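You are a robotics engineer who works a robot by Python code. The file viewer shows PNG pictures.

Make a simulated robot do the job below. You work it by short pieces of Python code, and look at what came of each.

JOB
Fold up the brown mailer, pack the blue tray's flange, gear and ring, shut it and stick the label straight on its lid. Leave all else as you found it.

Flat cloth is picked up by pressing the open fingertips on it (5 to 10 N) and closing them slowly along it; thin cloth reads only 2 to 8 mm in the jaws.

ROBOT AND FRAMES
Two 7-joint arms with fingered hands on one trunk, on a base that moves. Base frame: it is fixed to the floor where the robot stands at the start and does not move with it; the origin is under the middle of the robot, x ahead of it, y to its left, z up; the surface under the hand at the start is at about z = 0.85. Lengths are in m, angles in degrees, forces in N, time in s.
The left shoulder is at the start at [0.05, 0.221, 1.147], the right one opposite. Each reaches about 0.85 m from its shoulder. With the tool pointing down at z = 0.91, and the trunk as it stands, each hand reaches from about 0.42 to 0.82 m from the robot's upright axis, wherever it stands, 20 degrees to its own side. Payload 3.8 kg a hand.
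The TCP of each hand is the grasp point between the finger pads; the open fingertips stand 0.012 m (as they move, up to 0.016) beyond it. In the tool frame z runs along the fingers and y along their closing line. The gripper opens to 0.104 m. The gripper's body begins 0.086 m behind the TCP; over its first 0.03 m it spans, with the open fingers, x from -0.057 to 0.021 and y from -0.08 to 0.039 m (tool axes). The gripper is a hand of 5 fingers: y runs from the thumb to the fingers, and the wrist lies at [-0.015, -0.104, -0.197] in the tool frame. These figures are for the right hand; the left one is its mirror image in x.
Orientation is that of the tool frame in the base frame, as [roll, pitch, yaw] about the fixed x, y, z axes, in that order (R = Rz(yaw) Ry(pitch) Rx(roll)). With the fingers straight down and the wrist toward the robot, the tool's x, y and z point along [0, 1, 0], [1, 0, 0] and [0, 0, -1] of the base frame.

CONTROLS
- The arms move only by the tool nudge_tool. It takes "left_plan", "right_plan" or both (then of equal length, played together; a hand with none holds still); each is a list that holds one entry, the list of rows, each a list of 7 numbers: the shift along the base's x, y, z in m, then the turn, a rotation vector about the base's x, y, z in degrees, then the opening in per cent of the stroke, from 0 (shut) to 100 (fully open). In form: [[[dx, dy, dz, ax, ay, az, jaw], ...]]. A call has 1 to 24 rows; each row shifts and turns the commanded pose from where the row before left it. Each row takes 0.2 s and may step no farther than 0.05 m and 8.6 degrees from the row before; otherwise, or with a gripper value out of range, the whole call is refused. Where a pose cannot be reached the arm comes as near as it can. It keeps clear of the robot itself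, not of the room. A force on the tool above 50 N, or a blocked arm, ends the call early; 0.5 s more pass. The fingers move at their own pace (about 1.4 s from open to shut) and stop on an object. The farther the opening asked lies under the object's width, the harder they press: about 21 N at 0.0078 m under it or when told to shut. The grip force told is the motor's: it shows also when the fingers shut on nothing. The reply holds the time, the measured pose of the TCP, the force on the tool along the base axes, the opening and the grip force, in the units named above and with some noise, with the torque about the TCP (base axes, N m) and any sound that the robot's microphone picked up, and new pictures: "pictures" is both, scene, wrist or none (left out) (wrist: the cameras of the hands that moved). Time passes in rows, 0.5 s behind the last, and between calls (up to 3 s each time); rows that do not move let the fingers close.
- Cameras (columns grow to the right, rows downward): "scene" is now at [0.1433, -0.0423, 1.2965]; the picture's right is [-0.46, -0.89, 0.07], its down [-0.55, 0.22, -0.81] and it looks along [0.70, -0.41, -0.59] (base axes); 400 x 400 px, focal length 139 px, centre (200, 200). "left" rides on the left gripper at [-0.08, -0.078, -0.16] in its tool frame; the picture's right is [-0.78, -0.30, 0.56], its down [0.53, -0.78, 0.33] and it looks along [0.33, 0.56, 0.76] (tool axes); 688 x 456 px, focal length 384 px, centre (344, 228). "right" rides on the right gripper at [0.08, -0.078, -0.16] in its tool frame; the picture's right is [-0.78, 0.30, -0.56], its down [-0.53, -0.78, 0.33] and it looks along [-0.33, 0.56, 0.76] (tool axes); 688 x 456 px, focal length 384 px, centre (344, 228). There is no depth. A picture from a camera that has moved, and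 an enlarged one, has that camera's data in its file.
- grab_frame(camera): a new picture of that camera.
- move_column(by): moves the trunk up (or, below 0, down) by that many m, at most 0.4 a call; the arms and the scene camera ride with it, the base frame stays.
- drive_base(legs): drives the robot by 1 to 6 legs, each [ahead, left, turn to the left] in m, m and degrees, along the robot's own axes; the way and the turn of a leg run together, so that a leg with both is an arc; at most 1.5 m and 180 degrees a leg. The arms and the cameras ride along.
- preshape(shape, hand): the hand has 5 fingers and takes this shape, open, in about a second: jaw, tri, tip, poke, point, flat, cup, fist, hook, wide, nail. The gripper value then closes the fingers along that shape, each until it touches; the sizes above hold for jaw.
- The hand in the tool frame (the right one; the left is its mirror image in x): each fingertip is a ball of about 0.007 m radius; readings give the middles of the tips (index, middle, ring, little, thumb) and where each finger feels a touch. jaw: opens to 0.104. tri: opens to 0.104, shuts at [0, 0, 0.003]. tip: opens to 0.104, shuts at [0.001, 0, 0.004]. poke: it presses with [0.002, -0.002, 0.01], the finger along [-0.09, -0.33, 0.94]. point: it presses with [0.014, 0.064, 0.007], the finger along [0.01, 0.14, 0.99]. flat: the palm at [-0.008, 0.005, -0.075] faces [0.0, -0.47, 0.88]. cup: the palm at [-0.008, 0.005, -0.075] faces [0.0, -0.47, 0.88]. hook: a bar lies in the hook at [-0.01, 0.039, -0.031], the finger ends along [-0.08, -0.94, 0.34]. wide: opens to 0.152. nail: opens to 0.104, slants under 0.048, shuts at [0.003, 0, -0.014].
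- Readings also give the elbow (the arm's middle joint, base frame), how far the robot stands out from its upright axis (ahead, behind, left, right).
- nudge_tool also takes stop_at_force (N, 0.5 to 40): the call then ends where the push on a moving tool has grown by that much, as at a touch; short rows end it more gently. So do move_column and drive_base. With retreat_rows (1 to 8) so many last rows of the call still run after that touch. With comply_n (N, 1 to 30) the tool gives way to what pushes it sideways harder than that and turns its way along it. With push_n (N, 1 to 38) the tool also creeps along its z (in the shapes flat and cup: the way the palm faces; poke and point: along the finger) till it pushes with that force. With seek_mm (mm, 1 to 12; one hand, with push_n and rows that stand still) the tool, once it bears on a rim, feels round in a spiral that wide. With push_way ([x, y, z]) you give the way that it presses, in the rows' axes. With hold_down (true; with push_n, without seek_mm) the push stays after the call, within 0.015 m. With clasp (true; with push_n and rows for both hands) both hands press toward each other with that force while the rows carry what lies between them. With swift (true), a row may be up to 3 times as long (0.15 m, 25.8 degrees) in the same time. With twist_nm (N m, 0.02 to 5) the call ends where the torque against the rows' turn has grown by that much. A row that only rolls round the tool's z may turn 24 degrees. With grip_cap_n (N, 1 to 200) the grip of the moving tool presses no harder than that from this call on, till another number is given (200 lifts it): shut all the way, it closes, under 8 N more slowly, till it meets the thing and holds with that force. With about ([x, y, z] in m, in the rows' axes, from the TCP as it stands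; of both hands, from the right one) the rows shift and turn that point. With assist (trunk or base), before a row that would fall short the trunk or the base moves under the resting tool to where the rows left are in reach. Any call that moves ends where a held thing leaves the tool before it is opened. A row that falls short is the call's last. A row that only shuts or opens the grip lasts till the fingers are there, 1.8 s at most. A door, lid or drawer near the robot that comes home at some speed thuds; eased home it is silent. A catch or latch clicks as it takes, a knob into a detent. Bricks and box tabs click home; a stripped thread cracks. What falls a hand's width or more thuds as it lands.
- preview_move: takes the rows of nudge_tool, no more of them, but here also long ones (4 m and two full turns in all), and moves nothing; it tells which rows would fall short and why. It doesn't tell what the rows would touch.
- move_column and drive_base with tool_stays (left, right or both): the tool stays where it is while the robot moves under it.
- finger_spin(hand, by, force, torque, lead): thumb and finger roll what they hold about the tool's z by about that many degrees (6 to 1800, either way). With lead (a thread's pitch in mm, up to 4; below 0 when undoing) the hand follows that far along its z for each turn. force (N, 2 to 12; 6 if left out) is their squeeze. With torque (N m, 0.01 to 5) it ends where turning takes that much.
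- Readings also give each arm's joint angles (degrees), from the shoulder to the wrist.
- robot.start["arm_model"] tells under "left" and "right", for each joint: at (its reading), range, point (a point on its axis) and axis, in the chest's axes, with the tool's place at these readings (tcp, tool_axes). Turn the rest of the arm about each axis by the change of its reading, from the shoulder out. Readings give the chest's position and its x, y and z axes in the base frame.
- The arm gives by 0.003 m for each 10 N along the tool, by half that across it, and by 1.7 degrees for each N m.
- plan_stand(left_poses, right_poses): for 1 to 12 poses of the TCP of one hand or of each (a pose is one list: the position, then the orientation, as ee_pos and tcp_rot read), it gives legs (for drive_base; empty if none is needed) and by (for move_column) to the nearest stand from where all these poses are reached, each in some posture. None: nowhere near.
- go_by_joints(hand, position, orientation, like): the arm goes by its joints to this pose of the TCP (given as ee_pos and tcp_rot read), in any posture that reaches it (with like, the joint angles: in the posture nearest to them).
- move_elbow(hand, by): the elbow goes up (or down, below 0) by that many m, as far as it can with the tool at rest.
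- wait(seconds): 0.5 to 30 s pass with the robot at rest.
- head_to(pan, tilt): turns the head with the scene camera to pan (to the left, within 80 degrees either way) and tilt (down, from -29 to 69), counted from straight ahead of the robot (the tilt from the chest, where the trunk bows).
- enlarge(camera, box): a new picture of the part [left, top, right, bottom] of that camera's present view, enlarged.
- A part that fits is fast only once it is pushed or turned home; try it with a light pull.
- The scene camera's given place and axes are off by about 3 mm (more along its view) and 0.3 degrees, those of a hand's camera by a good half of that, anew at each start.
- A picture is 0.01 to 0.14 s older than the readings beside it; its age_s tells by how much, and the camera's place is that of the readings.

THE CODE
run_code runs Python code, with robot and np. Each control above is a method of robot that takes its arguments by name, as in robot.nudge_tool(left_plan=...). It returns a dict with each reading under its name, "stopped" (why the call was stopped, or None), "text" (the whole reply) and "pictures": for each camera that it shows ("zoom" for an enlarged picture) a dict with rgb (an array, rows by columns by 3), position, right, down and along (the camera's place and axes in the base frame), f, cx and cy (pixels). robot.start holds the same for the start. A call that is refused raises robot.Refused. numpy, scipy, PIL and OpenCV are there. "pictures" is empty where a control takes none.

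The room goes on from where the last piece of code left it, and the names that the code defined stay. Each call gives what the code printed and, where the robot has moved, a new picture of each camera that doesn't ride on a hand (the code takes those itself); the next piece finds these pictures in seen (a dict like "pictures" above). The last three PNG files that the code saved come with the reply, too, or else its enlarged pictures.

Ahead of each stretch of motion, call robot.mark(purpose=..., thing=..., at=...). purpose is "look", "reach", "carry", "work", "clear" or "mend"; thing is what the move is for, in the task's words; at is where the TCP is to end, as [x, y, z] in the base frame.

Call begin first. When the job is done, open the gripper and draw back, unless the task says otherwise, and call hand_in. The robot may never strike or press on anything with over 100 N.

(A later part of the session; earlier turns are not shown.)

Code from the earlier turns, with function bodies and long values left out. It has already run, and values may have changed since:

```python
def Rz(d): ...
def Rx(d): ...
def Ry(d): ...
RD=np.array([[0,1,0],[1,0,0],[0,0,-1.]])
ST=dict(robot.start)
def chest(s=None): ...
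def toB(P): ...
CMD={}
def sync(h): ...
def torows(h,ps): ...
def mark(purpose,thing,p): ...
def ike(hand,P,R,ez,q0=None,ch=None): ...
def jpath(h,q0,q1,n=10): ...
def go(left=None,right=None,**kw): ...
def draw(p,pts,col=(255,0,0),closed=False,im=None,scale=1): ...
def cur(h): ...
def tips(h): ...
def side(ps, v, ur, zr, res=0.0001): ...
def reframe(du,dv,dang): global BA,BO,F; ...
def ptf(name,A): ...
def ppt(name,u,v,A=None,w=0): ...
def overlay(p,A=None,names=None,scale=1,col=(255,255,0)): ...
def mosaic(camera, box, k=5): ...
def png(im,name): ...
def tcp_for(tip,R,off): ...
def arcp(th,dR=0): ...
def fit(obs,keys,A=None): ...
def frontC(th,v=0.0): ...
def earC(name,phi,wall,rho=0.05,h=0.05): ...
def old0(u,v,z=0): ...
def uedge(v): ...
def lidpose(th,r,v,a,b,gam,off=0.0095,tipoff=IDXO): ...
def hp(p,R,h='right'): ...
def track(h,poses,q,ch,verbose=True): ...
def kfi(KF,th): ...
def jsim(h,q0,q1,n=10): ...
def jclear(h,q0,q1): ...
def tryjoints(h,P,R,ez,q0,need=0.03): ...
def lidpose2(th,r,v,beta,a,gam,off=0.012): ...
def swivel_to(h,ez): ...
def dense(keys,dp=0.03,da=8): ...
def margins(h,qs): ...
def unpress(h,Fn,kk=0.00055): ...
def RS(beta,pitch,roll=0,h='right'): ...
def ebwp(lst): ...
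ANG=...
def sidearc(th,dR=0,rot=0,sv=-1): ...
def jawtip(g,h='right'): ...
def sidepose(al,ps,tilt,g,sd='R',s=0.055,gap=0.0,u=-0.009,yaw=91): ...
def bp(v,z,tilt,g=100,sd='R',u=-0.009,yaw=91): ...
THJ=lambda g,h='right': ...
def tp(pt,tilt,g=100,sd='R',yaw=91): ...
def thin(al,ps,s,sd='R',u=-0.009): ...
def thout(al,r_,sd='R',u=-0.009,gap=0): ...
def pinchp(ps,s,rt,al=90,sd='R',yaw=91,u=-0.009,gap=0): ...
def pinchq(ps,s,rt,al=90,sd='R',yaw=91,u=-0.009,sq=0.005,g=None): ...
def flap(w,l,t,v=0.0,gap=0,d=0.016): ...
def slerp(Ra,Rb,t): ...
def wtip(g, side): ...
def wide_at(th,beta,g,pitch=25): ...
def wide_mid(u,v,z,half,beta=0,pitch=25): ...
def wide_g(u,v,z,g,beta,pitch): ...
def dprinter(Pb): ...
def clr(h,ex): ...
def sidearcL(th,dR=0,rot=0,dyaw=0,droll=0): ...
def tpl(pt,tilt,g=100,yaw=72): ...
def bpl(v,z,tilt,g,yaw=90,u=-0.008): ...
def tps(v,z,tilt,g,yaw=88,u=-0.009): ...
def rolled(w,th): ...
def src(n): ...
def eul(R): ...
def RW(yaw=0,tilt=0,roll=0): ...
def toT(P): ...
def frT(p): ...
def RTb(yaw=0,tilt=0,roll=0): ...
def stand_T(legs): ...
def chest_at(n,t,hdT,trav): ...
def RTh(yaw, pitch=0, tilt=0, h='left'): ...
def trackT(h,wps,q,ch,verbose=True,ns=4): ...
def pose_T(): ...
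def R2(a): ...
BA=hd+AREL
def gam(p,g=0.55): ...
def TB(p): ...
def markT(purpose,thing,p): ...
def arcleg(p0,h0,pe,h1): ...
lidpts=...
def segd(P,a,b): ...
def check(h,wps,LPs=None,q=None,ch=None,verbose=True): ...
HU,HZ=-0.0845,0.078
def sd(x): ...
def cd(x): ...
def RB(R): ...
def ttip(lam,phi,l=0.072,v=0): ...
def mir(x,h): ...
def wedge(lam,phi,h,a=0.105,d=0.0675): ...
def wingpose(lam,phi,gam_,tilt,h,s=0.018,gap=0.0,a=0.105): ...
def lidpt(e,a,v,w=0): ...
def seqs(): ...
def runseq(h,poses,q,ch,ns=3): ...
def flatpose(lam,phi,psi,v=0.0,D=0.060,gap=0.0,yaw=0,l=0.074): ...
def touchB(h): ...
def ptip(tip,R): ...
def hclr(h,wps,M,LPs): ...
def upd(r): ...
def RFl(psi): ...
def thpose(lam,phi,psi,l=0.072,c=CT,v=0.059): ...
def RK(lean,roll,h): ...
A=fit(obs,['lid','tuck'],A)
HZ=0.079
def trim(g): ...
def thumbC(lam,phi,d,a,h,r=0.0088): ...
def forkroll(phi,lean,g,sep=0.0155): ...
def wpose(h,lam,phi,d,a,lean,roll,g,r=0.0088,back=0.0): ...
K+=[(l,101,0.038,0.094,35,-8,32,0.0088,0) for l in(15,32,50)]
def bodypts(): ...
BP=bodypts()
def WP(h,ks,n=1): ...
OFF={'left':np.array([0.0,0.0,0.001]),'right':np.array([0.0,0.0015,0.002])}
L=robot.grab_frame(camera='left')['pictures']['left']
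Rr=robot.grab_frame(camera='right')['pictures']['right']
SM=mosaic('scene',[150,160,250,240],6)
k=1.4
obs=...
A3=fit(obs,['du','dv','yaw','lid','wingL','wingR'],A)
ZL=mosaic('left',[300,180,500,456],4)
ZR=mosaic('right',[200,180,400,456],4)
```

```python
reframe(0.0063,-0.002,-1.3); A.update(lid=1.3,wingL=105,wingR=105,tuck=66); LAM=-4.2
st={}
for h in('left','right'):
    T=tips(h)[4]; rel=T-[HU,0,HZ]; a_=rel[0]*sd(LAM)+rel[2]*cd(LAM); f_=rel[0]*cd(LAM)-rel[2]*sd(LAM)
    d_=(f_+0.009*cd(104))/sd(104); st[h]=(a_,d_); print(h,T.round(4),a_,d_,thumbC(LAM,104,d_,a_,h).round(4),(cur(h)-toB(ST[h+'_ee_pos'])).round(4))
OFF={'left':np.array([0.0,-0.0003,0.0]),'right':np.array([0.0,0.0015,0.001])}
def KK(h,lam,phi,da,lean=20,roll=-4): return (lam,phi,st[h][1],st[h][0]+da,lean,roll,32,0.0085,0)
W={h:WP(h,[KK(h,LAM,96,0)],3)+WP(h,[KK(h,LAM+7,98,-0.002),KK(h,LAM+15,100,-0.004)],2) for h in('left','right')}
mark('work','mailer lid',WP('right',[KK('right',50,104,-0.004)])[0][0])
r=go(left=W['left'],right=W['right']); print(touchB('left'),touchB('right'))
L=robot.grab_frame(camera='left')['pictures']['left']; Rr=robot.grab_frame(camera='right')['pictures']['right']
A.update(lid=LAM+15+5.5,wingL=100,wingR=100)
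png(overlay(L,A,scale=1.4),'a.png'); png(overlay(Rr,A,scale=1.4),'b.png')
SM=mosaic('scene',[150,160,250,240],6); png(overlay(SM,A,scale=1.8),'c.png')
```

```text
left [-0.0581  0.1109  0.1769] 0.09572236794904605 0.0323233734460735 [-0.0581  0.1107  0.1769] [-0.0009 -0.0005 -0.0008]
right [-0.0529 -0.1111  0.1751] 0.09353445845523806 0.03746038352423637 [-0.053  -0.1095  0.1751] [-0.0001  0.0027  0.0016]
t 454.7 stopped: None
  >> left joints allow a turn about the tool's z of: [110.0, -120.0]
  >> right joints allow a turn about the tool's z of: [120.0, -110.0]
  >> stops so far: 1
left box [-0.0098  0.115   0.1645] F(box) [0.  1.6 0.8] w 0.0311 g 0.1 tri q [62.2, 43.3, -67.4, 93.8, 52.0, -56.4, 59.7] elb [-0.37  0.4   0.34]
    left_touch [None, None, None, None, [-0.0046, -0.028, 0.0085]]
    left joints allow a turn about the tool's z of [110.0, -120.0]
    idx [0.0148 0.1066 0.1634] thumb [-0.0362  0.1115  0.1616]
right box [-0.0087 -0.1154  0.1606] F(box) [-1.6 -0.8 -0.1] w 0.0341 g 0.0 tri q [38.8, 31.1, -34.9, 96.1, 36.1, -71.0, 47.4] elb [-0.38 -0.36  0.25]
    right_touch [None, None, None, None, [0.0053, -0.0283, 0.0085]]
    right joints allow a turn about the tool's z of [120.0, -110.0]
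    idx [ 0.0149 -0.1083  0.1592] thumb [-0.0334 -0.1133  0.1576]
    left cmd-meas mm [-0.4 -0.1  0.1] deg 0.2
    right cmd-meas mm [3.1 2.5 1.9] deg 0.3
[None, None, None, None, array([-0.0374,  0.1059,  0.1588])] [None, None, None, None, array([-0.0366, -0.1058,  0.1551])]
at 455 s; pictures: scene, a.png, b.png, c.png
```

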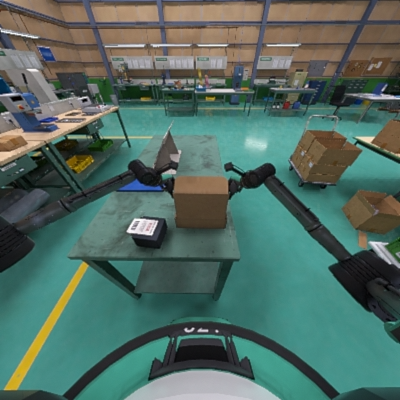

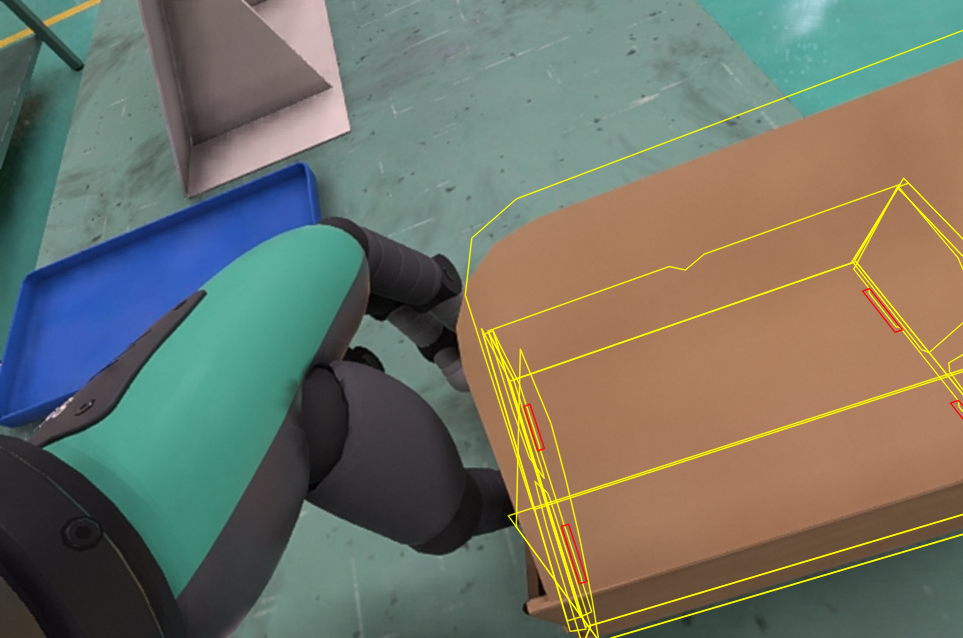

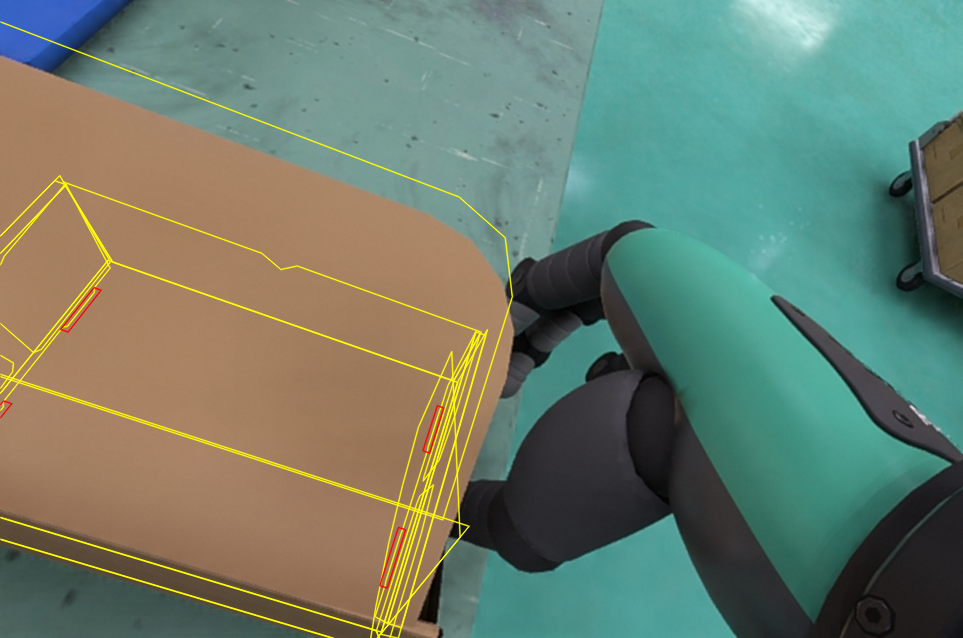

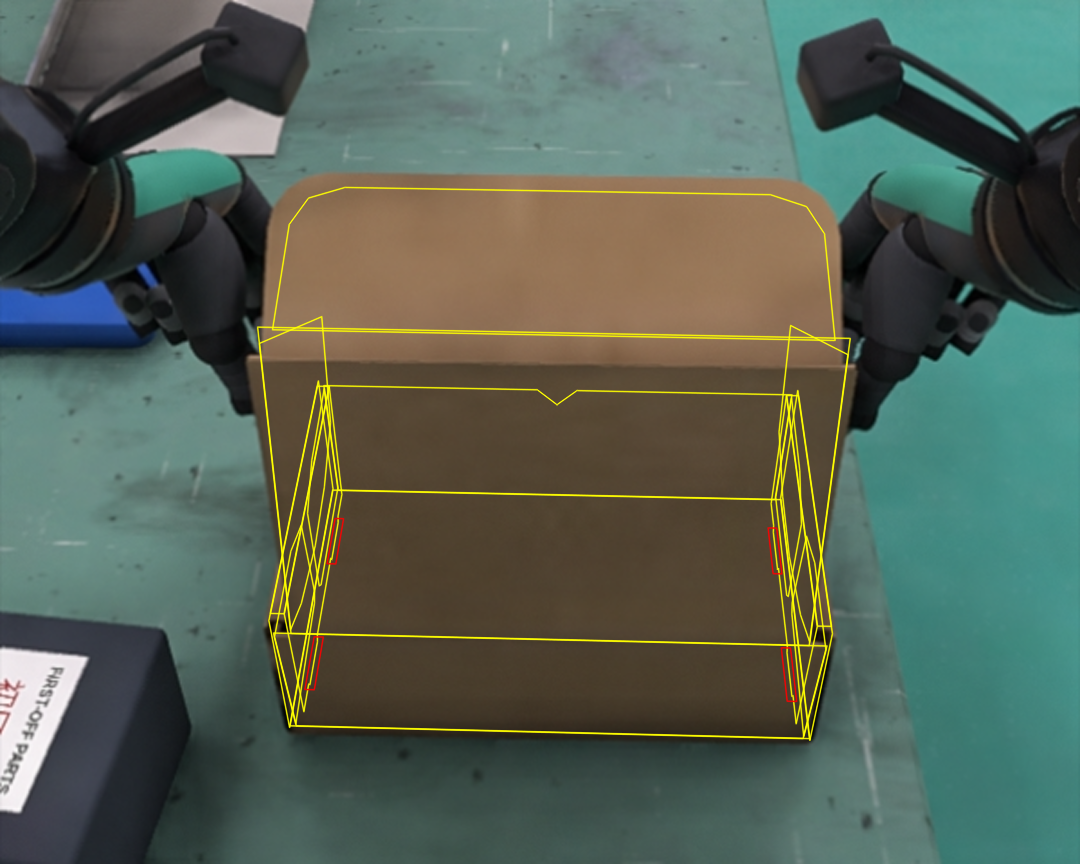

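```python
k=1.4
obs=[('lid',-0.304,0.1095,L,527/k,607/k),('lid',-0.304,-0.1095,Rr,440/k,632/k),('lid',-0.304,0.1095,SM,248/1.8,356/1.8),('lid',-0.304,-0.1095,SM,856/1.8,366/1.8)]
A3=fit(obs,['lid'],A); LN=A3['lid']-5.5
def RH(tilt,lean,roll,h):
    s=1 if h=='right' else -1
    return Rz(BA)@Ry(tilt)@Rx(s*lean)@Rz(s*roll)@RD
def ipose(h,lam,phi,d,a,tilt,lean,roll,g,r=0.0085):
    R=RH(tilt,lean,roll,h); return (tcp_for(thumbC(lam,phi,d,a,h,r),R,mir(trim(g)[0,:3],h)),R,g)
def lidC(lam,a,v,h,r=0.009): return np.array([HU+a*sd(lam)-r*cd(lam),v*(-1 if h=='right' else 1),HZ+a*cd(lam)+r*sd(lam)])
def tpose(h,lam,a,v,tilt,lean,roll,g,r=0.009):
    R=RH(tilt,lean,roll,h); return (tcp_for(lidC(lam,a,v,h,r),R,trim(g)[8,:3]),R,g)
def inlid(P,lam):
    rel=P-[HU,0,HZ]; return np.array([rel[0]*sd(lam)+rel[2]*cd(lam),rel[0]*cd(lam)-rel[2]*sd(lam),abs(P[1])])
def report(pose,lam,phi,h='right',tuck=66):
    p,R,g=pose[:3]; M=trim(g); pts=p+np.array([mir(m[:3],h) for m in M])@RB(R).T
    A2=dict(A); A2.update(lid=lam+5.5,tuck=tuck,wingL=phi,wingR=phi); o=[]
    for P in(lidpts(A2,('lid','tuck')),lidpts(A2,('wingR','wingL')),BP):
        d=np.array([np.linalg.norm(P-x,axis=1).min() for x in pts])-M[:,3]; i=np.argsort(d)[:2]; o.append([(int(j),round(float(d[j])*1000)) for j in i])
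    print(round(lam),round(phi),p.round(3),'I',inlid(pts[0],lam).round(3),'T',inlid(pts[8],lam).round(3),o)
h='right'; G=48
S1=[(wpose(h,1,75,0.044,0.086,20,-12,40,0.010),1,75),(wpose(h,0,52,0.044,0.088,20,-20,G,0.014),0,50)]
S2=[(ipose(h,-1,48,0.074,0.098,12,20,-27,G,0.02),-1,48),(ipose(h,-1,48,0.056,0.10,20,20,-27,G,0.016),-1,48)]
S3=[(ipose(h,-1,p,d,0.10,20,20,-27,G),-1,p) for p,d in((48,0.055),(65,0.053),(82,0.051),(99,0.049))]
S4=[(tpose(h,l,a,0.094,t,20,-27,G),l,99) for l,a,t in((0,0.127,21),(15,0.124,27),(30,0.123,32),(48,0.123,30))]
for s in S1+S2+S3+S4: report(*s)
ps=[(cur(h),CMD[h][1])]+[s[0][:2] for s in S1+S2+S3+S4]
qs,er,el=runseq(h,ps,np.array(ST[h+'_joint angles']),chest()); print(h,'err',er.max().round(4),'min',qs.min(0).round(0),'max',qs.max(0).round(0),'elbz',el[:,2].min().round(2))
```

```text
{'lid': 9.0261} rms 3.14
1 75 [-0.015 -0.137  0.165] I [0.085 0.097 0.134] T [0.086 0.04  0.131] [[(10, 22), (9, 29)], [(8, 2), (9, 7)], [(4, 75), (0, 77)]]
0 50 [-0.028 -0.159  0.166] I [0.082 0.09  0.161] T [0.088 0.026 0.148] [[(10, 33), (9, 35)], [(8, 4), (9, 10)], [(0, 84), (8, 84)]]
-1 48 [-0.075 -0.169  0.19 ] I [0.098 0.042 0.174] T [ 0.12  -0.016  0.154] [[(8, 39), (9, 41)], [(0, 13), (1, 19)], [(0, 105), (4, 109)]]
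-1 48 [-0.084 -0.154  0.196] I [0.1   0.031 0.159] T [ 0.13  -0.024  0.139] [[(9, 29), (8, 29)], [(1, 6), (0, 8)], [(0, 100), (4, 104)]]
-1 48 [-0.08  -0.148  0.196] I [0.1   0.035 0.153] T [ 0.13  -0.019  0.133] [[(9, 22), (8, 22)], [(1, -1), (0, 1)], [(0, 98), (4, 101)]]
-1 65 [-0.07  -0.135  0.196] I [0.1   0.044 0.14 ] T [ 0.13 -0.01  0.12] [[(9, 6), (8, 6)], [(0, 1), (1, 2)], [(0, 95), (4, 96)]]
-1 82 [-0.065 -0.12   0.196] I [0.1   0.049 0.126] T [ 0.13  -0.005  0.105] [[(9, -5), (8, -2)], [(9, 0), (0, 1)], [(4, 92), (0, 93)]]
-1 99 [-0.065 -0.105  0.196] I [0.1   0.05  0.111] T [ 0.13  -0.005  0.091] [[(9, -5), (8, -3)], [(0, 1), (9, 9)], [(4, 91), (0, 93)]]
0 99 [-0.067 -0.109  0.193] I [0.097 0.045 0.114] T [ 0.127 -0.009  0.094] [[(9, -2), (8, 2)], [(0, 4), (9, 6)], [(4, 87), (0, 90)]]
15 99 [-0.036 -0.109  0.185] I [0.103 0.049 0.114] T [ 0.124 -0.009  0.094] [[(8, 1), (9, 2)], [(0, 4), (9, 7)], [(4, 78), (0, 79)]]
30 99 [-0.008 -0.109  0.172] I [0.112 0.052 0.114] T [ 0.123 -0.009  0.094] [[(8, 2), (9, 5)], [(0, 4), (9, 10)], [(4, 63), (0, 64)]]
48 99 [ 0.025 -0.109  0.151] I [0.134 0.052 0.114] T [ 0.123 -0.009  0.094] [[(8, 1), (9, 12)], [(0, 8), (8, 12)], [(4, 43), (0, 44)]]
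right err 0.0 min [  36.    6.  -39.   37.   32. -109.   48.] max [ 69.  34. -30. 104.  42. -71.  70.] elbz 0.25
at 455 s; pictures: none, as the robot has not moved
```

```python
G=50
def S12(h):
    w=[wpose(h,1,75,0.044,0.086,20,-12,G,0.010)+(2,),wpose(h,0,52,0.044,0.088,20,-20,G,0.014)+(2,),ipose(h,-1,48,0.082,0.095,6,20,-27,G,0.024)+(1,),ipose(h,-1,48,0.057,0.10,18,20,-27,G,0.019)+(2,)]
    return [(p+OFF[h],R,g,n) for p,R,g,n in w]
mark('mend','mailer wings',S12('right')[-1][0])
r=go(left=S12('left'),right=S12('right')); print(touchB('left'),touchB('right'))
L=robot.grab_frame(camera='left')['pictures']['left']; Rr=robot.grab_frame(camera='right')['pictures']['right']
A.update(lid=4.5,wingL=48,wingR=48)
png(overlay(L,A,scale=1.4),'a.png'); png(overlay(Rr,A,scale=1.4),'b.png')
SM=mosaic('scene',[150,160,250,240],6); png(overlay(SM,A,scale=1.8),'c.png')
```

```text
t 456.8 stopped: None
  >> left joints allow a turn about the tool's z of: [150.0, -100.0]
  >> right joints allow a turn about the tool's z of: [100.0, -150.0]
  >> stops so far: 1
left box [-0.086   0.1563  0.1942] F(box) [-0.5 -0.1 -0.1] w 0.0516 g 0.1 tri q [67.5, 45.0, -64.6, 97.8, 64.6, -89.1, 78.2] elb [-0.37  0.4   0.36]
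    left joints allow a turn about the tool's z of [150.0, -100.0]
    idx [-0.057   0.1617  0.1789] thumb [-0.1136  0.1406  0.2061]
right box [-0.0875 -0.1569  0.1924] F(box) [ 0.5 -0.2 -0.5] w 0.0529 g 0.0 tri q [42.9, 31.4, -31.1, 101.5, 42.1, -106.9, 69.2] elb [-0.36 -0.37  0.27]
    right joints allow a turn about the tool's z of [100.0, -150.0]
    idx [-0.0575 -0.1632  0.176 ] thumb [-0.1152 -0.1414  0.2043]
    left cmd-meas mm [-0.5 -0.   1.1] deg 0.2
    right cmd-meas mm [1.  1.9 3.9] deg 0.3
[] []
at 457 s; pictures: scene, a.png, b.png, c.png
```

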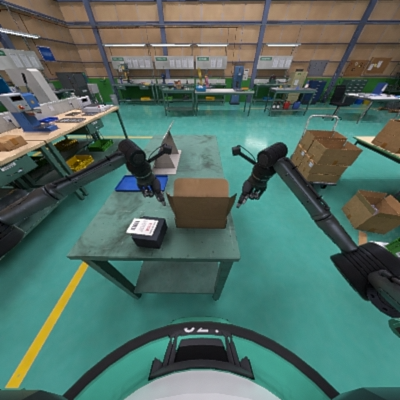

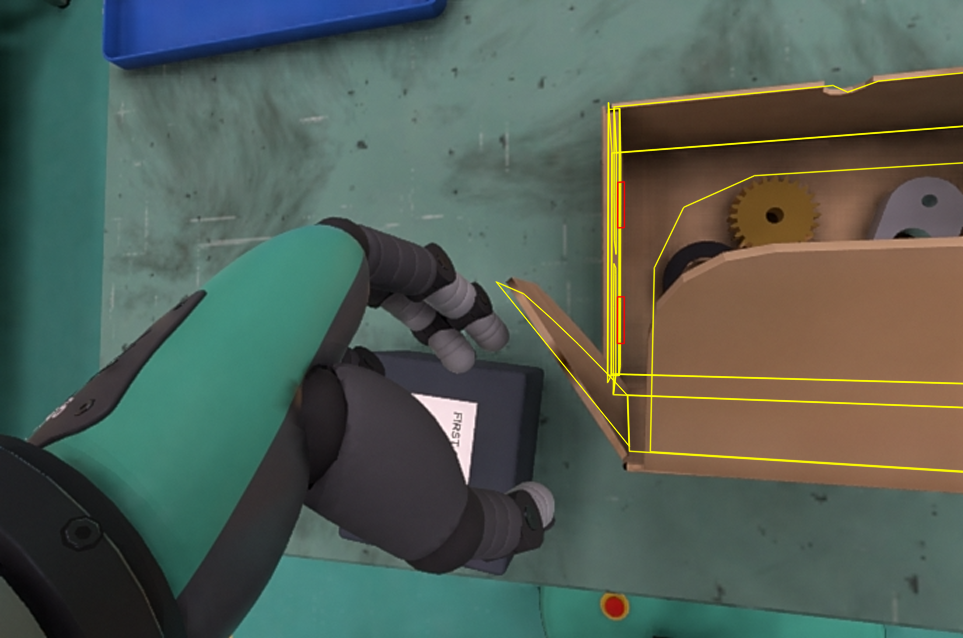

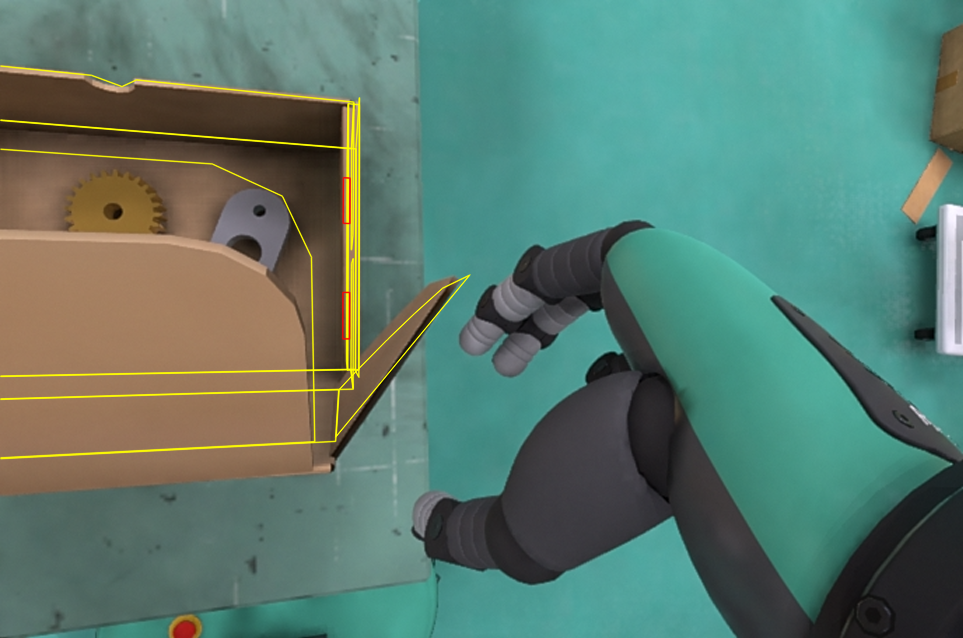

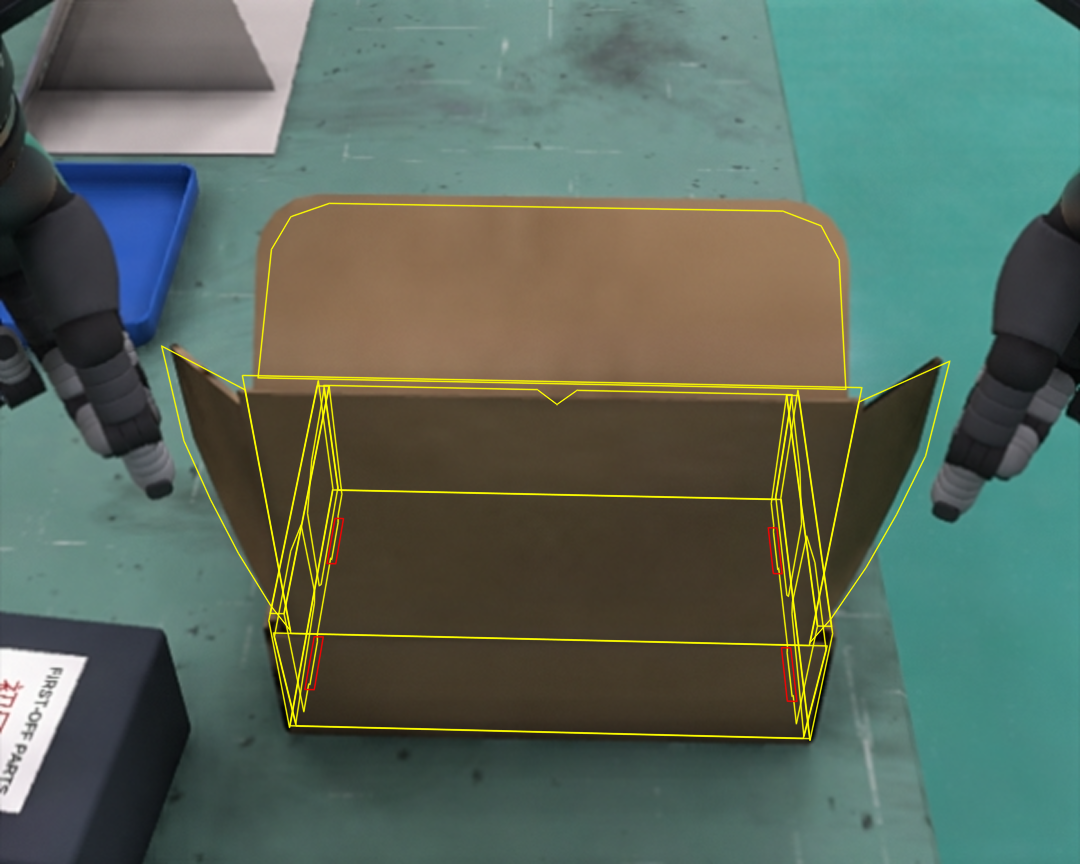

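```python
k=1.4
obs=[('lid',-0.304,0.1095,L,626/k,466/k),('lid',-0.304,-0.1095,Rr,331/k,467/k),('wingL',-0.273,0.177,L,510/k,281/k),('wingR',-0.273,-0.177,Rr,458/k,279/k),('lid',-0.304,0.1095,SM,241/1.8,389/1.8),('lid',-0.304,-0.1095,SM,860/1.8,400/1.8),('wingL',-0.273,0.177,SM,173/1.8,346/1.8),('wingR',-0.273,-0.177,SM,940/1.8,358/1.8),('tuck',-0.375,0.085,SM,330/1.8,197/1.8),('tuck',-0.375,-0.085,SM,783/1.8,202/1.8),('tuck',-0.375,0.085,L,785/k,248/k),('tuck',-0.375,-0.085,Rr,165/k,241/k)]
A=fit(obs,['lid','wingL','wingR','tuck'],A); LN=A['lid']-5.5; print(LN)
OFF={'left':np.array([0.0,0.0,0.0005]),'right':np.array([0.0008,0.0018,0.003])}
def S3(h):
    w=[ipose(h,LN,p,d,0.10,19,20,-27,G)+(n,) for p,d,n in((54,0.053,1),(68,0.051,1),(84,0.049,1),(99,0.047,2))]
    return [(p+OFF[h],R,g,n) for p,R,g,n in w]
for x,p in zip(S3('right'),(54,68,84,99)): report(x,LN,p,tuck=A['tuck'])
mark('work','mailer wings',S3('right')[-1][0])
r=go(left=S3('left'),right=S3('right')); print(touchB('left'),touchB('right'))
L=robot.grab_frame(camera='left')['pictures']['left']; Rr=robot.grab_frame(camera='right')['pictures']['right']
A.update(wingL=99,wingR=99)
png(overlay(L,A,scale=1.4),'a.png'); png(overlay(Rr,A,scale=1.4),'b.png')
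SM=mosaic('scene',[150,160,250,240],6); png(overlay(SM,A,scale=1.8),'c.png')
```

```text
{'lid': 2.7235, 'wingL': 53.4339, 'wingR': 52.1414, 'tuck': 45.9308} rms 3.38
-2.776464795070853
-3 54 [-0.08  -0.141  0.2  ] I [0.103 0.039 0.146] T [ 0.135 -0.017  0.125] [[(8, 15), (9, 15)], [(1, -2), (0, 0)], [(0, 100), (4, 102)]]
-3 68 [-0.074 -0.13   0.2  ] I [0.103 0.045 0.135] T [ 0.135 -0.011  0.114] [[(9, 4), (8, 4)], [(0, -1), (1, 1)], [(0, 98), (4, 99)]]
-3 84 [-0.07  -0.116  0.201] I [0.103 0.049 0.122] T [ 0.135 -0.007  0.101] [[(9, -1), (8, 0)], [(0, -1), (1, 5)], [(4, 96), (0, 98)]]
-3 99 [-0.07  -0.104  0.201] I [0.103 0.049 0.109] T [ 0.135 -0.007  0.088] [[(9, -1), (8, 0)], [(0, 0), (1, 8)], [(4, 95), (0, 98)]]
t 458.3 stopped: None
  >> left joints allow a turn about the tool's z of: [140.0, -80.0]
  >> right joints allow a turn about the tool's z of: [90.0, -150.0]
  >> stops so far: 1
left box [-0.0717  0.1055  0.1978] F(box) [-0.5  1.6 -1.4] w 0.0523 g 0.0 tri q [70.9, 35.9, -67.1, 91.3, 64.1, -91.1, 81.0] elb [-0.34  0.37  0.37]
    left_touch [[-0.0125, 0.0306, 0.0054], None, None, None, [-0.0029, -0.0343, -0.0168]]
    left joints allow a turn about the tool's z of [140.0, -80.0]
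    idx [-0.0414  0.1109  0.1803] thumb [-0.1005  0.0913  0.2096]
right box [-0.0731 -0.1062  0.1978] F(box) [ 0.6 -2.  -0.9] w 0.0538 g 0.0 tri q [48.7, 23.2, -35.6, 94.3, 39.2, -108.4, 71.7] elb [-0.34 -0.33  0.27]
    right_touch [[0.0132, 0.0318, 0.0059], None, None, None, [0.0035, -0.0326, -0.0174]]
    right joints allow a turn about the tool's z of [90.0, -150.0]
    idx [-0.0417 -0.1117  0.1805] thumb [-0.1016 -0.0899  0.211 ]
    left cmd-meas mm [ 0.4 -0.2  0.2] deg 0.2
    right cmd-meas mm [2.6 2.6 2.7] deg 0.3
[array([-0.0425,  0.1063,  0.1813]), None, None, None, array([-0.092 ,  0.0942,  0.2282])] [array([-0.0428, -0.1067,  0.1804]), None, None, None, array([-0.0915, -0.0953,  0.2281])]
at 458 s; pictures: scene, a.png, b.png, c.png
```

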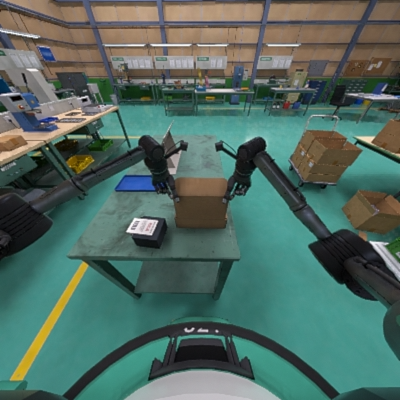

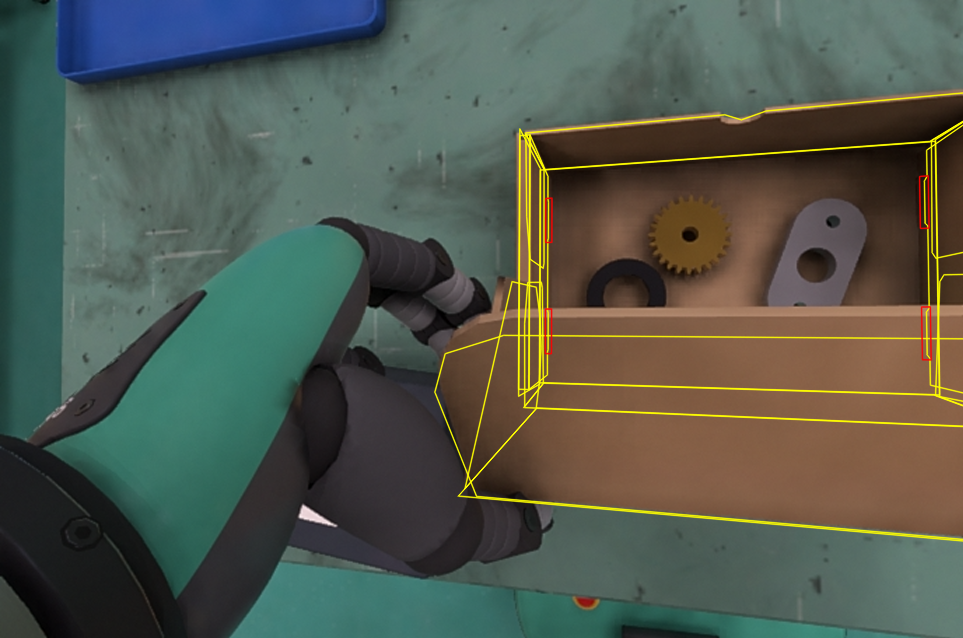

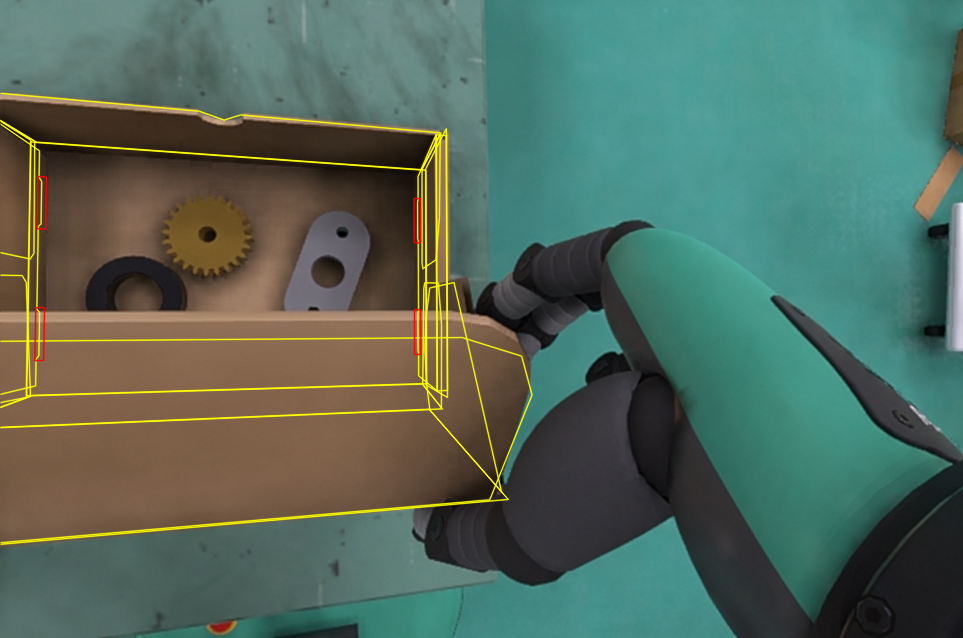

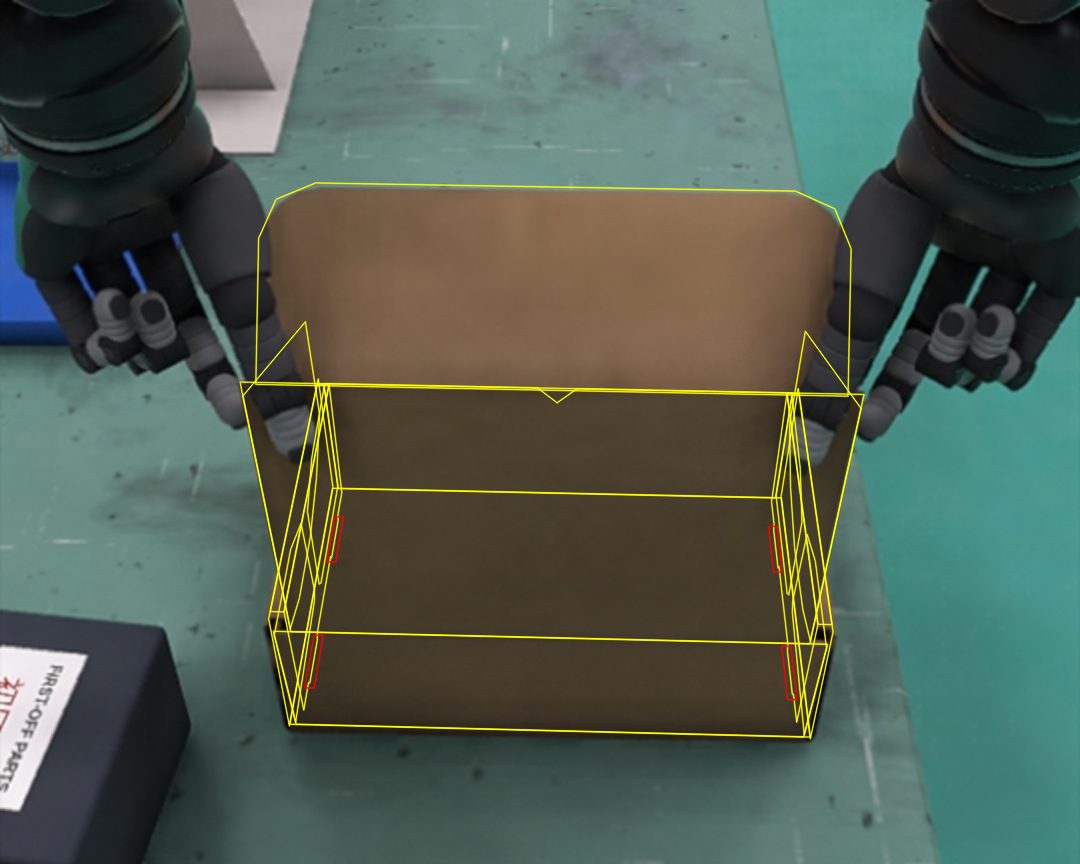

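```python
A['tuck']=52
def S4(h,ks):
    return [(lambda x:(x[0]+OFF[h],x[1],x[2],2))(tpose(h,l,a,0.0885,t,20,-27,G,r_)) for l,a,t,r_ in ks]
ks=[(8,0.130,24,0.0092),(19,0.128,28,0.009),(31,0.127,31,0.0088)]
for x,k_ in zip(S4('right',ks),ks): report(x,k_[0],99,tuck=52)
r=go(left=S4('left',ks),right=S4('right',ks),preview=True)
if 'every row is in reach' in r['text']:
    mark('work','mailer lid',S4('right',ks)[-1][0])
    r=go(left=S4('left',ks),right=S4('right',ks)); print(touchB('left'),touchB('right'))
    L=robot.grab_frame(camera='left')['pictures']['left']; Rr=robot.grab_frame(camera='right')['pictures']['right']
    A.update(lid=36.5,wingL=99,wingR=99)
    png(overlay(L,A,scale=1.4),'a.png'); png(overlay(Rr,A,scale=1.4),'b.png')
    SM=mosaic('scene',[150,160,250,240],6); png(overlay(SM,A,scale=1.8),'c.png')
```

```text
8 99 [-0.048 -0.102  0.197] I [0.107 0.05  0.108] T [ 0.133 -0.009  0.087] [[(9, 1), (8, 1)], [(0, -2), (1, 7)], [(4, 90), (0, 92)]]
19 99 [-0.025 -0.102  0.189] I [0.113 0.052 0.108] T [ 0.131 -0.009  0.087] [[(8, 1), (9, 3)], [(0, -2), (1, 10)], [(4, 81), (0, 82)]]
31 99 [-0.002 -0.102  0.177] I [0.121 0.054 0.108] T [ 0.13  -0.01   0.087] [[(8, 2), (9, 6)], [(0, -1), (4, 11)], [(4, 68), (0, 69)]]
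6 rows; preview: every row is in reach
left fingertips at the last pose, as now bent (base frame): [[0.672, 0.02, 1.002], [0.688, 0.027, 1.002], [0.706, 0.03, 1.073], [0.718, 0.031, 1.079], [0.664, 0.075, 1.042]]
right fingertips at the last pose, as now bent (base frame): [[0.46, 0.075, 1.002], [0.449, 0.089, 1.003], [0.434, 0.1, 1.074], [0.424, 0.107, 1.079], [0.494, 0.12, 1.044]]
t 460.2 stopped: None
  >> left joints allow a turn about the tool's z of: [80.0, -20.0]
  >> right joints allow a turn about the tool's z of: [20.0, -90.0]
  >> stops so far: 1
left box [-0.0044  0.1042  0.1754] F(box) [0.2 1.2 1.7] w 0.0516 g 0.0 tri q [77.2, 14.7, -68.0, 47.4, 67.8, -92.0, 60.9] elb [-0.29  0.27  0.38]
    left_touch [[-0.0126, 0.0282, 0.006], None, None, None, [-0.0044, -0.0269, 0.0015]]
    left joints allow a turn about the tool's z of [80.0, -20.0]
    idx [0.0204 0.1085 0.1533] thumb [-0.0288  0.0885  0.1928]
right box [-0.0037 -0.1063  0.1756] F(box) [-0.6 -1.3  0. ] w 0.0523 g 0.2 tri q [65.3, 11.8, -40.9, 53.5, 42.9, -102.3, 59.0] elb [-0.29 -0.27  0.34]
    right_touch [[0.0133, 0.0295, 0.0058], None, None, None, [0.0043, -0.0282, 0.0022]]
    right joints allow a turn about the tool's z of [20.0, -90.0]
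    idx [ 0.0218 -0.1116  0.1526] thumb [-0.0277 -0.0907  0.1926]
    left cmd-meas mm [ 2.1 -0.5 -0.5] deg 0.2
    right cmd-meas mm [2.1 4.3 1.8] deg 0.2
[array([0.0189, 0.1036, 0.1543]), None, None, None, array([-0.0211,  0.0885,  0.1902])] [array([ 0.021 , -0.1057,  0.1539]), None, None, None, array([-0.0217, -0.0899,  0.1906])]
at 460 s; pictures: scene, a.png, b.png, c.png
```

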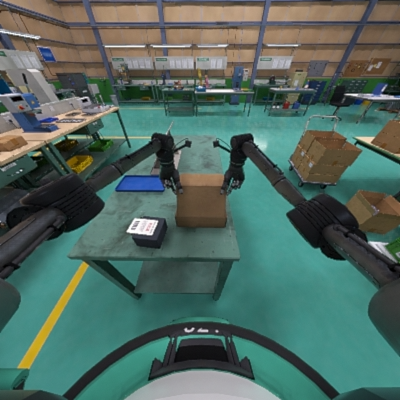

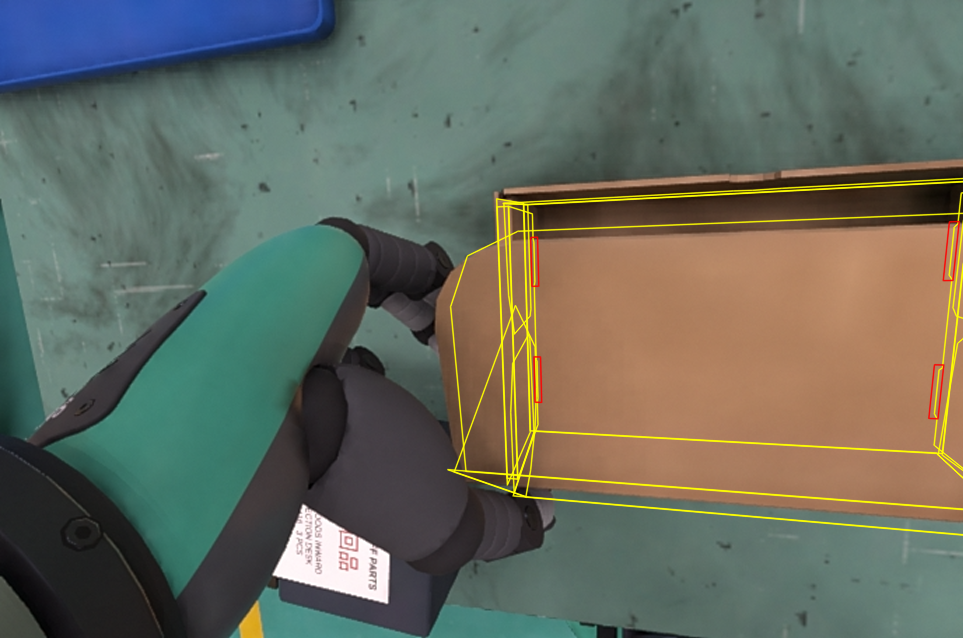

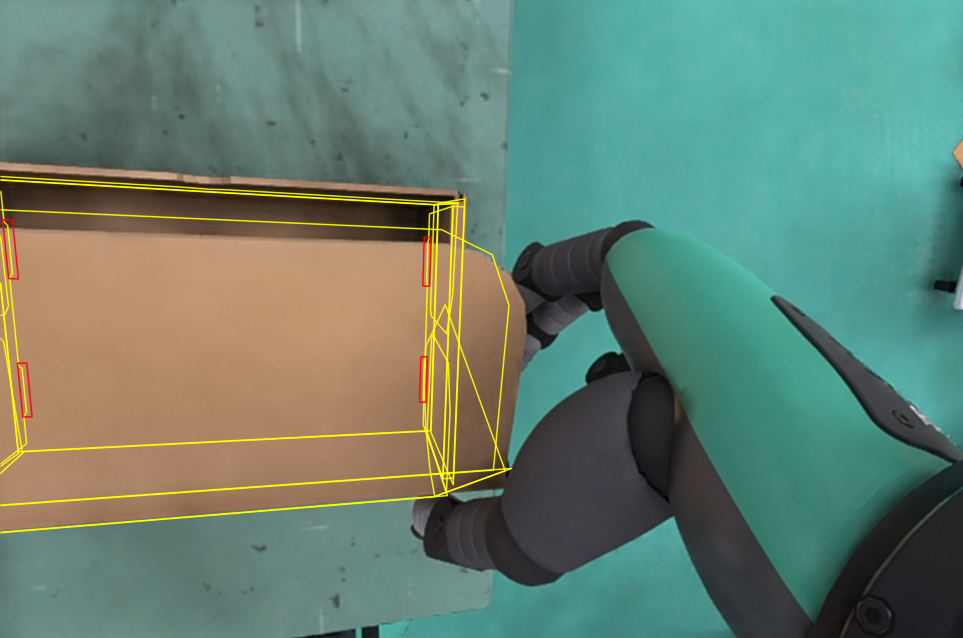

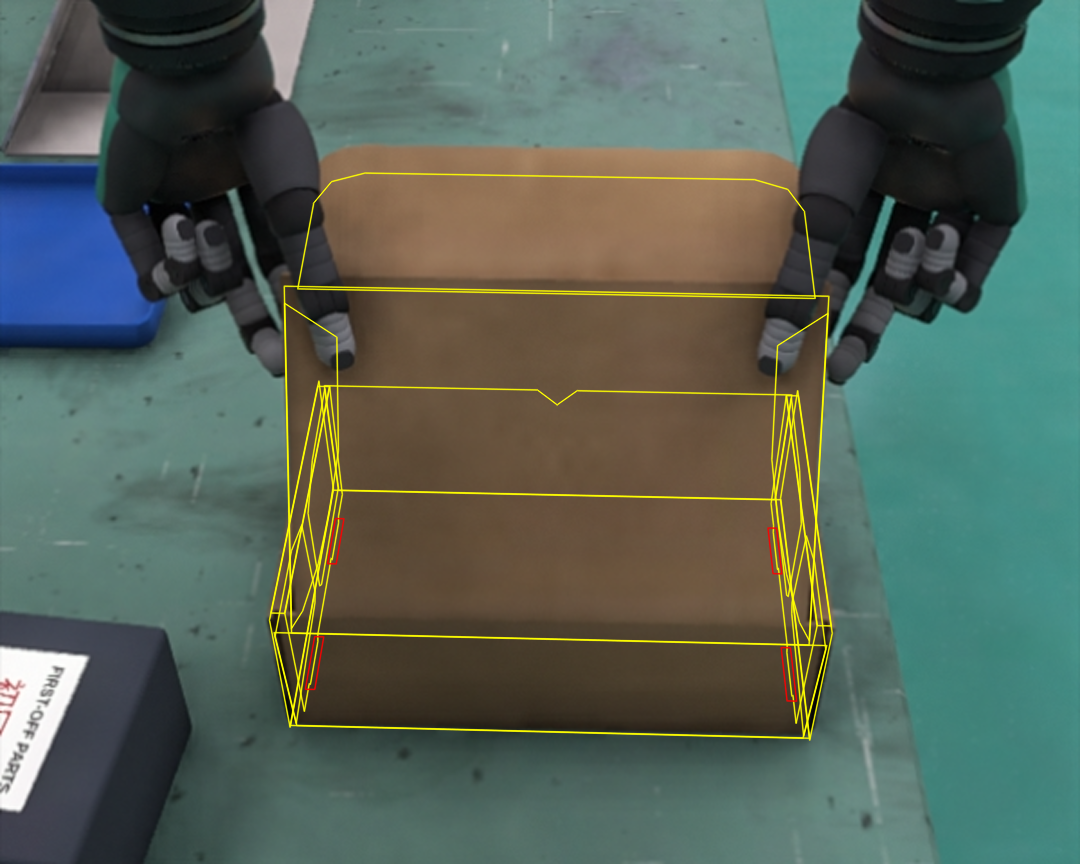

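```python
k=1.4
obs=[('front',0.154,0.117,L,503/k,190/k),('front',0.154,-0.117,Rr,459/k,194/k),('front',0.154,0.0115,L,730/k,178/k),('front',0.154,-0.0115,Rr,231/k,181/k),('lid',-0.304,0.1095,SM,285/1.8,277/1.8),('lid',-0.304,-0.1095,SM,826/1.8,284/1.8),('lid',-0.304,-0.1095,Rr,508/k,487/k),('tuck',-0.375,0.085,SM,362/1.8,147/1.8),('tuck',-0.375,-0.085,SM,752/1.8,152/1.8),('tuck',-0.375,0.085,L,520/k,238/k),('tuck',-0.375,-0.085,Rr,440/k,242/k)]
A3=fit(obs,['du','dv','yaw','lid','tuck'],A)
reframe(A3['du'],A3['dv'],A3['yaw']); A.update(lid=A3['lid'],tuck=A3['tuck']); LN=A['lid']-5.5
for h in('left','right'): print(h,inlid(tips(h)[4],LN).round(4),inlid(tips(h)[0],LN).round(4))
aT=float(np.mean([inlid(tips(h)[4],LN)[0] for h in('left','right')]))
OFF={'left':np.array([0.001,0.0,0.0]),'right':np.array([0.001,0.003,0.002])}
ks=[(LN+8,aT-0.0005,30,0.0088),(LN+16,aT-0.001,28,0.0088),(50,aT-0.001,24,0.0088)]
for x,k_ in zip(S4('right',ks),ks): report(x,k_[0],95,tuck=A['tuck'])
r=go(left=S4('left',ks),right=S4('right',ks),preview=True)
if 'every row is in reach' in r['text']:
    mark('work','mailer lid',S4('right',ks)[-1][0])
    r=go(left=S4('left',ks),right=S4('right',ks)); print(touchB('left'),touchB('right'))
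    L=robot.grab_frame(camera='left')['pictures']['left']; Rr=robot.grab_frame(camera='right')['pictures']['right']
    A.update(lid=55.5,wingL=92,wingR=92)
    png(overlay(L,A,scale=1.4),'a.png'); png(overlay(Rr,A,scale=1.4),'b.png')
    SM=mosaic('scene',[150,160,250,240],6); png(overlay(SM,A,scale=1.8),'c.png')
```

```text
{'du': 0.0054, 'dv': 0.0007, 'yaw': -0.5949, 'lid': 33.192, 'tuck': 54.2597} rms 2.21
left [ 0.1237 -0.0091  0.0874] [0.1115 0.0526 0.108 ]
right [ 0.1249 -0.0065  0.0917] [0.1126 0.0562 0.1121]
36 95 [ 0.006 -0.101  0.169] I [0.124 0.055 0.106] T [ 0.126 -0.009  0.085] [[(8, 1), (9, 8)], [(0, -2), (4, 7)], [(4, 60), (0, 61)]]
44 95 [ 0.021 -0.101  0.16 ] I [0.134 0.054 0.106] T [ 0.125 -0.009  0.085] [[(8, 2), (9, 11)], [(0, 4), (4, 7)], [(4, 51), (0, 53)]]
50 95 [ 0.032 -0.101  0.152] I [0.145 0.051 0.106] T [ 0.125 -0.01   0.085] [[(8, 2), (1, 10)], [(4, 12), (0, 14)], [(4, 45), (0, 47)]]
6 rows; preview: every row is in reach
left fingertips at the last pose, as now bent (base frame): [[0.661, -0.02, 0.981], [0.678, -0.015, 0.979], [0.698, -0.004, 1.048], [0.71, -0.002, 1.054], [0.655, 0.038, 1.015]]
right fingertips at the last pose, as now bent (base frame): [[0.453, 0.036, 0.982], [0.44, 0.05, 0.98], [0.428, 0.069, 1.05], [0.418, 0.077, 1.054], [0.486, 0.084, 1.015]]
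t 462.6 stopped: None
  >> left joints allow a turn about the tool's z of: [60.0, -10.0]
  >> right joints allow a turn about the tool's z of: [20.0, -70.0]
  >> stops so far: 1
left box [0.0316 0.104  0.15  ] F(box) [-0.8  0.1  1.5] w 0.0528 g 0.0 tri q [77.5, 8.9, -68.4, 35.3, 64.2, -81.6, 54.9] elb [-0.3   0.23  0.39]
    left_touch [None, None, None, None, [-0.0021, -0.0293, 0.0046]]
    left joints allow a turn about the tool's z of [60.0, -10.0]
    idx [0.06   0.1094 0.1305] thumb [0.0039 0.0878 0.1653]
right box [ 0.0301 -0.103   0.1504] F(box) [-0.2  0.  -0.3] w 0.0524 g 0.0 tri q [66.5, 9.0, -42.0, 45.2, 39.4, -90.9, 56.3] elb [-0.29 -0.25  0.34]
    right_touch [None, None, None, None, [0.002, -0.0276, 0.0055]]
    right joints allow a turn about the tool's z of [20.0, -70.0]
    idx [ 0.0581 -0.1081  0.1305] thumb [ 0.0041 -0.0876  0.1645]
    left cmd-meas mm [ 0.  -0.2  0.1] deg 0.4
    right cmd-meas mm [1.5 2.2 1.7] deg 0.3
[None, None, None, None, array([0.0091, 0.088 , 0.1611])] [None, None, None, None, array([ 0.0083, -0.0878,  0.1599])]
at 463 s; pictures: scene, a.png, b.png, c.png
```

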